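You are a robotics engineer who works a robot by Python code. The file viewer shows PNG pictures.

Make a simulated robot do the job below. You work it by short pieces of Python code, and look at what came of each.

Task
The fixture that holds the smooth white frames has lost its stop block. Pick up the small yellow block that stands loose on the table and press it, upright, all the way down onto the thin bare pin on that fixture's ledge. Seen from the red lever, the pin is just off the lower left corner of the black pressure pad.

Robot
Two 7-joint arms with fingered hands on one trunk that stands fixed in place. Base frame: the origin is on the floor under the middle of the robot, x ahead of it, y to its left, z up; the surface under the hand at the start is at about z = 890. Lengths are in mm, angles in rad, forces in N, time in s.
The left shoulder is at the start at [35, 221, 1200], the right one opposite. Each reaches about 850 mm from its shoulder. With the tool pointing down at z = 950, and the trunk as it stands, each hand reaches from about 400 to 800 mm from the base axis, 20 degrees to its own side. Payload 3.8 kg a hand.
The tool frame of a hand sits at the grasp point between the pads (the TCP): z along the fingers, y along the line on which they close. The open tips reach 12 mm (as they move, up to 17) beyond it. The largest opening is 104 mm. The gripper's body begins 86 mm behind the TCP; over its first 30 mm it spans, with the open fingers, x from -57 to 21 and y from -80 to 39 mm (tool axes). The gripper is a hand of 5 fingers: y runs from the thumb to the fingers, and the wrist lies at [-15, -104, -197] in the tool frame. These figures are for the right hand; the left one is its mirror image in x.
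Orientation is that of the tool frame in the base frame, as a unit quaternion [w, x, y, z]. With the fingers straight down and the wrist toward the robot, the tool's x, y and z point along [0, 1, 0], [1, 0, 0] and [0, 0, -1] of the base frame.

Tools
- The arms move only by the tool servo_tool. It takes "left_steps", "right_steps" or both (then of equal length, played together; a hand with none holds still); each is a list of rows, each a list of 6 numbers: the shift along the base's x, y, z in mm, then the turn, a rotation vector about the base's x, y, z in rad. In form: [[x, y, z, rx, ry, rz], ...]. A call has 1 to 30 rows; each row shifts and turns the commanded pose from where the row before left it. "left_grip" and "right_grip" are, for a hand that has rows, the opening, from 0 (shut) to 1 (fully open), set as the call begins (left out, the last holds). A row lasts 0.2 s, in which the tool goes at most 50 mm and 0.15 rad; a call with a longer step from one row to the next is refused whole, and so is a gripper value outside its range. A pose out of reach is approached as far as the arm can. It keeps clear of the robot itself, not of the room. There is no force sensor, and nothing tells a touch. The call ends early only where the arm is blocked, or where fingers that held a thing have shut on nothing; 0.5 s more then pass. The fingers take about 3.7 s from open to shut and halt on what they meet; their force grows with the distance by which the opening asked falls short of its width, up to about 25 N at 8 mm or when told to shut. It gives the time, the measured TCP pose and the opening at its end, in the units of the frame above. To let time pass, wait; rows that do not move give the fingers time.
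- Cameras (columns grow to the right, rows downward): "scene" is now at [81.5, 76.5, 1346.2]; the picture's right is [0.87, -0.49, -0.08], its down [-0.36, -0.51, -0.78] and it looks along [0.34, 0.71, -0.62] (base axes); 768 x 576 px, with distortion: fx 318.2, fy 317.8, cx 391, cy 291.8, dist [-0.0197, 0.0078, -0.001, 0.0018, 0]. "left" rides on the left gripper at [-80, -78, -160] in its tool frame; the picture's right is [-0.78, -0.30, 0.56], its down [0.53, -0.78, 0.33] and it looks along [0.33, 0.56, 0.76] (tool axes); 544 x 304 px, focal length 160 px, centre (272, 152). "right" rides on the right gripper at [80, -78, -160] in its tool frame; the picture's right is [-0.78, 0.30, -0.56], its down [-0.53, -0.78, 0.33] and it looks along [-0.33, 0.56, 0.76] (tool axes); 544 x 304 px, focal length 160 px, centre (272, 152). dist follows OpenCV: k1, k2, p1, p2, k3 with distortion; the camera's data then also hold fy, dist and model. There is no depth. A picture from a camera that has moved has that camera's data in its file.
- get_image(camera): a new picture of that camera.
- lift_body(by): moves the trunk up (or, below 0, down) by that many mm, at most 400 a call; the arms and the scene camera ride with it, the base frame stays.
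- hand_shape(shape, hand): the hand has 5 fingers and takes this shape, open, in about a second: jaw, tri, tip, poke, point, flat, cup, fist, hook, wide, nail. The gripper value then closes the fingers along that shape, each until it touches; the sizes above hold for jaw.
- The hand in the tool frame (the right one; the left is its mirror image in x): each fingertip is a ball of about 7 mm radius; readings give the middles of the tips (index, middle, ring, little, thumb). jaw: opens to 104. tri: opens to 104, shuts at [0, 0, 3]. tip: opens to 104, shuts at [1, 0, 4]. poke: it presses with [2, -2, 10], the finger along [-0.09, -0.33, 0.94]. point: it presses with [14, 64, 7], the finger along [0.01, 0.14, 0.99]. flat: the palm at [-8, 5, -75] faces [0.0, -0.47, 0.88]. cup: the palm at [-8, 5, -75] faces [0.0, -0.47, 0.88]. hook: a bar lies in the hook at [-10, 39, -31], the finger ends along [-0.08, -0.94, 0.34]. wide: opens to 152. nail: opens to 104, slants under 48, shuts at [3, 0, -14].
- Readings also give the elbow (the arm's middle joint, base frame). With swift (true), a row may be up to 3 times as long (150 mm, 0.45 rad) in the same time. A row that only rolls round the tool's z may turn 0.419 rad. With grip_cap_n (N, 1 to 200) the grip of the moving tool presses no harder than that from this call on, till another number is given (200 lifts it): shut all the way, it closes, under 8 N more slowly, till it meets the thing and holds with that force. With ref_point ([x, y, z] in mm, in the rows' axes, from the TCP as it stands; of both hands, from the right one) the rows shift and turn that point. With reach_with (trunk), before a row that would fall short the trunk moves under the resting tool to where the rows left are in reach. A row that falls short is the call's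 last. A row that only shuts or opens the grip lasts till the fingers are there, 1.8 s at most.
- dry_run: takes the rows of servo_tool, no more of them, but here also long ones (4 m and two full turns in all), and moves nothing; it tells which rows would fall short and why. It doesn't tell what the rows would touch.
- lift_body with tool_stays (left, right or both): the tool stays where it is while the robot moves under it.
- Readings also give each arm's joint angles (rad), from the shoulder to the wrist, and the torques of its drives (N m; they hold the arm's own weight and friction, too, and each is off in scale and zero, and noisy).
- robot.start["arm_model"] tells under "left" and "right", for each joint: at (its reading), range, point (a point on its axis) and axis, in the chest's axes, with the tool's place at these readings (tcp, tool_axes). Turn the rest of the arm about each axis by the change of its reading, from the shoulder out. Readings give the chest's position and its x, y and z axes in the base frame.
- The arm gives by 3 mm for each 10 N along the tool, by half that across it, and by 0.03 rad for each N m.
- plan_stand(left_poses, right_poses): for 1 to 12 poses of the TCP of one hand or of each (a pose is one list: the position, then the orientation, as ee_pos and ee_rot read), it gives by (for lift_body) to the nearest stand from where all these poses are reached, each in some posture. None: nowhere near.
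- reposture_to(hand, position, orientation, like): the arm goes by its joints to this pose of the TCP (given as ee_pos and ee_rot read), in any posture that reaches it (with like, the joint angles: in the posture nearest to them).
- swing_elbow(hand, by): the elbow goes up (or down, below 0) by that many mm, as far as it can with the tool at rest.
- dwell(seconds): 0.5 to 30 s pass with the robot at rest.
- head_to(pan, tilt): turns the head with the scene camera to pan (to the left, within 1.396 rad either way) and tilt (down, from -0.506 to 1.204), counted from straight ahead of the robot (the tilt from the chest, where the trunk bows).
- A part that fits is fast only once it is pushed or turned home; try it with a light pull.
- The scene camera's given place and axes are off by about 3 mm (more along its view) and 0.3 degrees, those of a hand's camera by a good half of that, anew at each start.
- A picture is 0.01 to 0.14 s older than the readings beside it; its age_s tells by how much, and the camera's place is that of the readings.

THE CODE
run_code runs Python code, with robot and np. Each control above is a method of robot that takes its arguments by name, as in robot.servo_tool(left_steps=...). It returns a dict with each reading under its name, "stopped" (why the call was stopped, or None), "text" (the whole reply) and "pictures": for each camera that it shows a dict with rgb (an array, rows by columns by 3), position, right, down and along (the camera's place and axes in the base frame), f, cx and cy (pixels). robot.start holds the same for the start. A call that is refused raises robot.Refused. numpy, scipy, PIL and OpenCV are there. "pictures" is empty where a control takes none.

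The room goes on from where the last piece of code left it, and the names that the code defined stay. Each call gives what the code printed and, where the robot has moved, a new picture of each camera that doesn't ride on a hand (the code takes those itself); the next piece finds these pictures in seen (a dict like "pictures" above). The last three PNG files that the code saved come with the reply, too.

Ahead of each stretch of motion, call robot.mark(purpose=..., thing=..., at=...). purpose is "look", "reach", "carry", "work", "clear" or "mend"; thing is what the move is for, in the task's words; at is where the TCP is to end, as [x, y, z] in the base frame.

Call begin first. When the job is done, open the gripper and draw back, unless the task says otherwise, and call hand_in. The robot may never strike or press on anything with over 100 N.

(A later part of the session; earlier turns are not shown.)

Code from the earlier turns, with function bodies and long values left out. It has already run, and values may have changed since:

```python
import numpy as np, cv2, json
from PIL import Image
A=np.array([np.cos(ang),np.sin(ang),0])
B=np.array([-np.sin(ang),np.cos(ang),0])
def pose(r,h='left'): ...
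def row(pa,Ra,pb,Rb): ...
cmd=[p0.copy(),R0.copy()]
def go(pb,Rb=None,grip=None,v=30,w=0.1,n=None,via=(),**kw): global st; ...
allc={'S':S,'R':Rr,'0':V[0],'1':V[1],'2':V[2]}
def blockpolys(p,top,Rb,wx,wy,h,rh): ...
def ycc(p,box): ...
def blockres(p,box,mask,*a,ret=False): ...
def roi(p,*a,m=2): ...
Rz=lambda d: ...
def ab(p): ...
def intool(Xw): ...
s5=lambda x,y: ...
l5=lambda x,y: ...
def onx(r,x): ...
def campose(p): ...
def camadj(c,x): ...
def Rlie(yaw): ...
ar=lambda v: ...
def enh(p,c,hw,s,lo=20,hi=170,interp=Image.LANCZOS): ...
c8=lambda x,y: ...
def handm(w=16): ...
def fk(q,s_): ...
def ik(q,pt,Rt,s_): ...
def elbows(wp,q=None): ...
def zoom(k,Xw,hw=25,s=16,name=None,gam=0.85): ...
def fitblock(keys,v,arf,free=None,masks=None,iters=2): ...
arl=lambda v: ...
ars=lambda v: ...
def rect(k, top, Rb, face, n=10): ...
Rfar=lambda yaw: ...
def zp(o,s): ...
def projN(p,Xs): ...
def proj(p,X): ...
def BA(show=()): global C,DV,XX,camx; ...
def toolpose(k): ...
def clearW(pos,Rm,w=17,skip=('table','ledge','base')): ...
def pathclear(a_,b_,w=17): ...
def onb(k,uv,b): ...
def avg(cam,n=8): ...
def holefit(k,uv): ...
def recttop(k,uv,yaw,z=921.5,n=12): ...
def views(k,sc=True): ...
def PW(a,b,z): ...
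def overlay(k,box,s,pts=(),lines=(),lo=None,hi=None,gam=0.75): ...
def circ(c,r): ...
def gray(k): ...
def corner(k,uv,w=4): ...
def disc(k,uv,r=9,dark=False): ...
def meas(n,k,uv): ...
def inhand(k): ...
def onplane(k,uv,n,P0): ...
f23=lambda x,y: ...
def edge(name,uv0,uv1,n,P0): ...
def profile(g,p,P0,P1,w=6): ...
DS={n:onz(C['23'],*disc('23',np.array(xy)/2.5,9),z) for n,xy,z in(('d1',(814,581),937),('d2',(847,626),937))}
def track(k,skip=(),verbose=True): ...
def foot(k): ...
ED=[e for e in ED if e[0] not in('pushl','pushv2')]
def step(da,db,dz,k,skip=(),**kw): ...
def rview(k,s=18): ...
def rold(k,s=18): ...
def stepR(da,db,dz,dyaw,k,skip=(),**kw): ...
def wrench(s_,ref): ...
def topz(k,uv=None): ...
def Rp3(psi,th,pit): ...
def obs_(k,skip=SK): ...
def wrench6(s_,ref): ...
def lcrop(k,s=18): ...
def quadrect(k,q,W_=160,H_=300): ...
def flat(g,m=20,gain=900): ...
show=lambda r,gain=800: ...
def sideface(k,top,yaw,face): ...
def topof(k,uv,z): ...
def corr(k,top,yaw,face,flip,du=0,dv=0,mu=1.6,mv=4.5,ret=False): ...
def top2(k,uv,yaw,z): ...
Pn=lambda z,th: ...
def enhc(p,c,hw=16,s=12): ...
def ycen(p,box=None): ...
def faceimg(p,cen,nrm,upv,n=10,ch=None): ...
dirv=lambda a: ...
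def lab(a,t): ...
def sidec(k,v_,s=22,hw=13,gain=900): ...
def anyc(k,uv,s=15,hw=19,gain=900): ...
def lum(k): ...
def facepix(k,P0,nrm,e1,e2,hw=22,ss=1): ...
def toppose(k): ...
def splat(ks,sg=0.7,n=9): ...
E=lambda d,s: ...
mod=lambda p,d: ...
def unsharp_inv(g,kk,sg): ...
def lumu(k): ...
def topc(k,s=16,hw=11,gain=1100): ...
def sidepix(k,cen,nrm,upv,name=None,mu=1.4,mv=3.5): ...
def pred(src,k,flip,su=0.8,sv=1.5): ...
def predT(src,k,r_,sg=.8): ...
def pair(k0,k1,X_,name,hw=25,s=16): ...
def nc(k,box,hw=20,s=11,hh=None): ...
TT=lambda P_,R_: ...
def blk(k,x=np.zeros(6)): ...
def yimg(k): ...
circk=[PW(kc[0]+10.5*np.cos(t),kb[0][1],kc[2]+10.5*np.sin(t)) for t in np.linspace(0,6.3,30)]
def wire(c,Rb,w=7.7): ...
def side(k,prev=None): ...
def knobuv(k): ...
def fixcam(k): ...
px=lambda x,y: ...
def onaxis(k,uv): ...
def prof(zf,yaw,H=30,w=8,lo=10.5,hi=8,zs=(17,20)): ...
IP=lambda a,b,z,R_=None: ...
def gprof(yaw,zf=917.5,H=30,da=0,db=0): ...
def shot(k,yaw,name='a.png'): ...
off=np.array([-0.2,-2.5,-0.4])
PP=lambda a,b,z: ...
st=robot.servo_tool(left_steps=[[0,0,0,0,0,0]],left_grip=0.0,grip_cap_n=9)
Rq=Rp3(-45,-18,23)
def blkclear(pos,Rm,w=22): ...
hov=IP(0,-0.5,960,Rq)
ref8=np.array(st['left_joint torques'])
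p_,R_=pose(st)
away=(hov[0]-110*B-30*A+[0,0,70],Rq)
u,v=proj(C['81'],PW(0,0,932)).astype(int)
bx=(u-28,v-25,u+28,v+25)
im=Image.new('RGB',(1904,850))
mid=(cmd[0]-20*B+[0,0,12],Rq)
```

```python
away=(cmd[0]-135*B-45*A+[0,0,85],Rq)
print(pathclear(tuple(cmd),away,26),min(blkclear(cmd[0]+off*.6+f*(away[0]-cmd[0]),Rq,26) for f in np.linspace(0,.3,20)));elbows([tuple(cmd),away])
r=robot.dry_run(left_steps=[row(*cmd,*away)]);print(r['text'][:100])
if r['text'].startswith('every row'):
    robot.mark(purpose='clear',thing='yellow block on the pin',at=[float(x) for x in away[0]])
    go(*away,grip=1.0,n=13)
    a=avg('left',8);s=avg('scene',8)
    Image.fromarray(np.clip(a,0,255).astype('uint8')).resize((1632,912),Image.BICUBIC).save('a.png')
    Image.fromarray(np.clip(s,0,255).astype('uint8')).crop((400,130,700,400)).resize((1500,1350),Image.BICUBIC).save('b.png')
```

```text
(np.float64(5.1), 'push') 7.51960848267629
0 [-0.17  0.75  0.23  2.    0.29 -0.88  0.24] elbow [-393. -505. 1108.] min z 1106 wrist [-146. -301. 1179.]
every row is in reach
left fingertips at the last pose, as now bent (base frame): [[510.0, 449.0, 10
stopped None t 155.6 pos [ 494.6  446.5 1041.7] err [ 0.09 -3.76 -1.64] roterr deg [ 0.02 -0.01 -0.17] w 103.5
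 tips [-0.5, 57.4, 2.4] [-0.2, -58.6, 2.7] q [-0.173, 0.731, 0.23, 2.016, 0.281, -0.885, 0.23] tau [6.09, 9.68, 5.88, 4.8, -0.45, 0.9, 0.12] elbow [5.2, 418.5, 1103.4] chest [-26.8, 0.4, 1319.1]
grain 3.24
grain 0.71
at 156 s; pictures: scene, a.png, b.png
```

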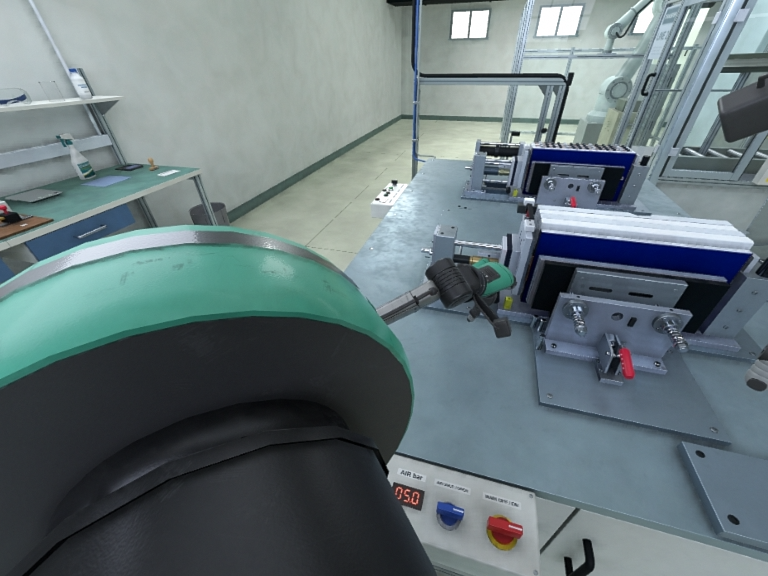

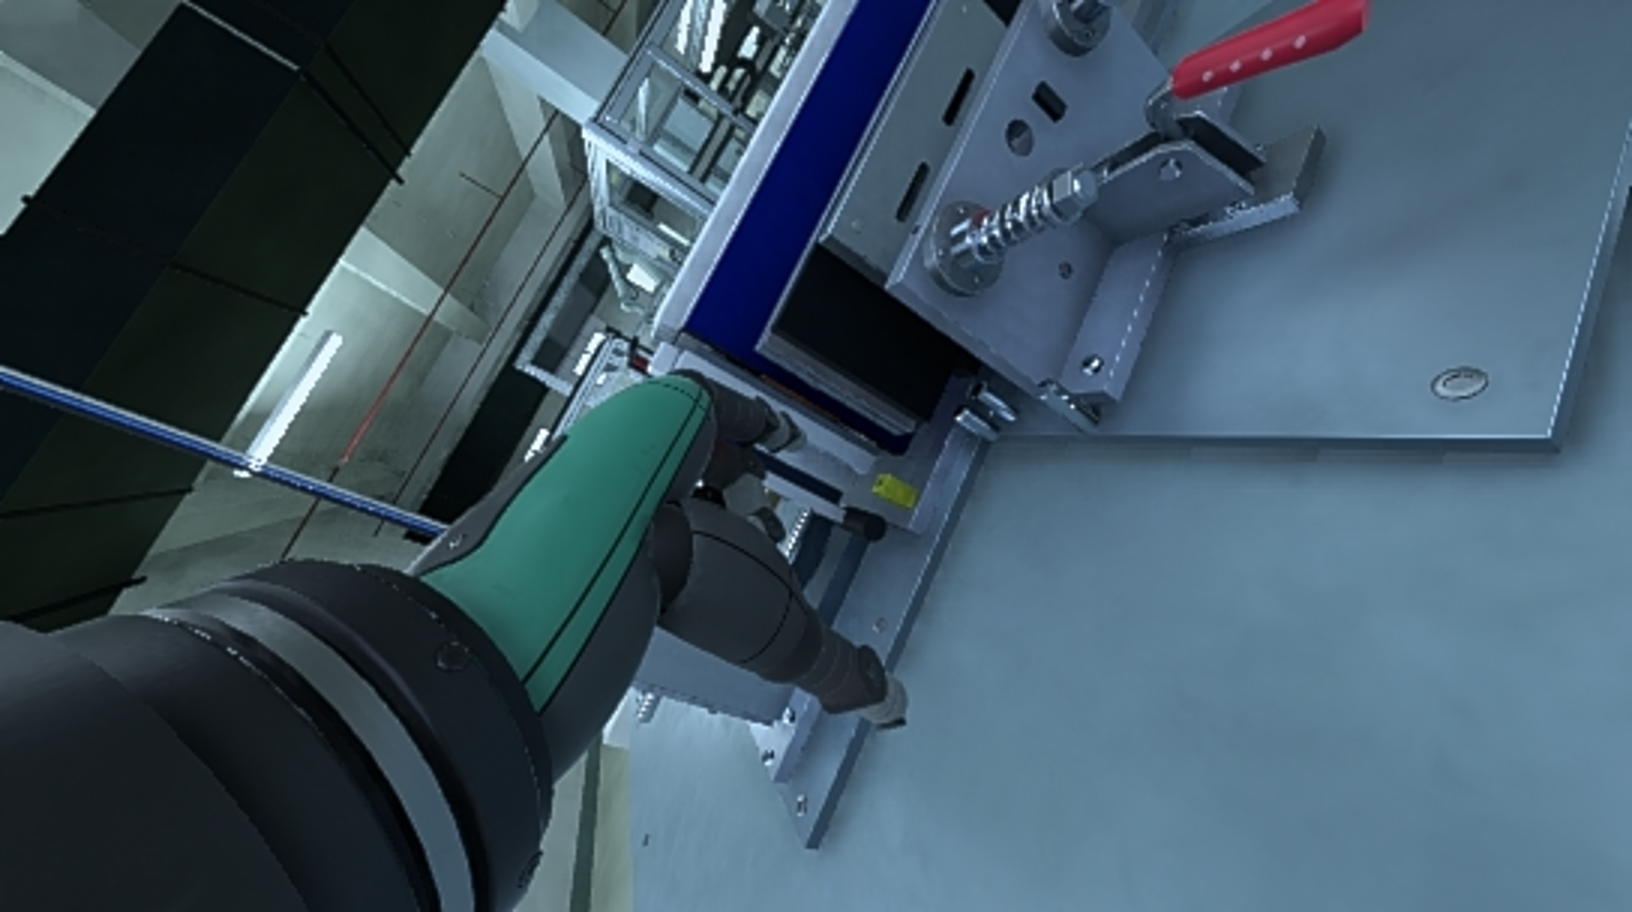

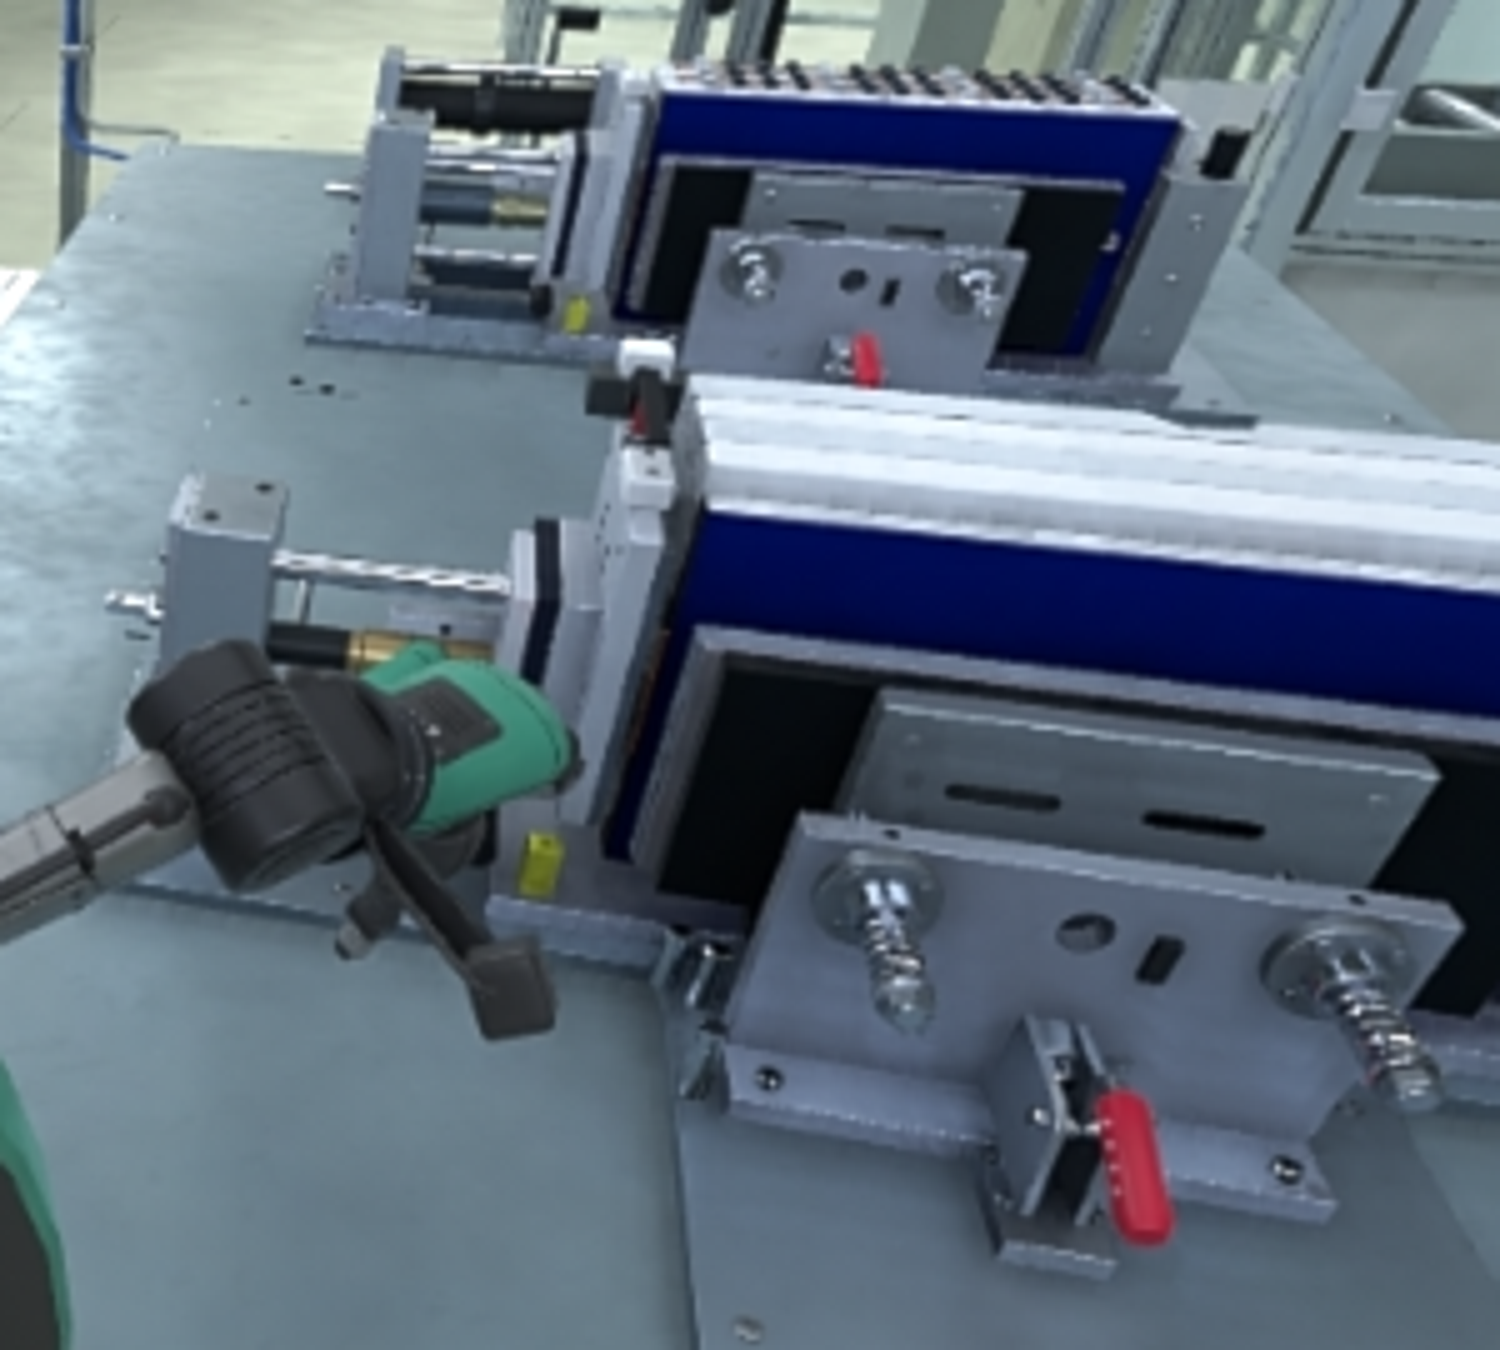

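Request:
hand_in()

```text
Handed in.
```

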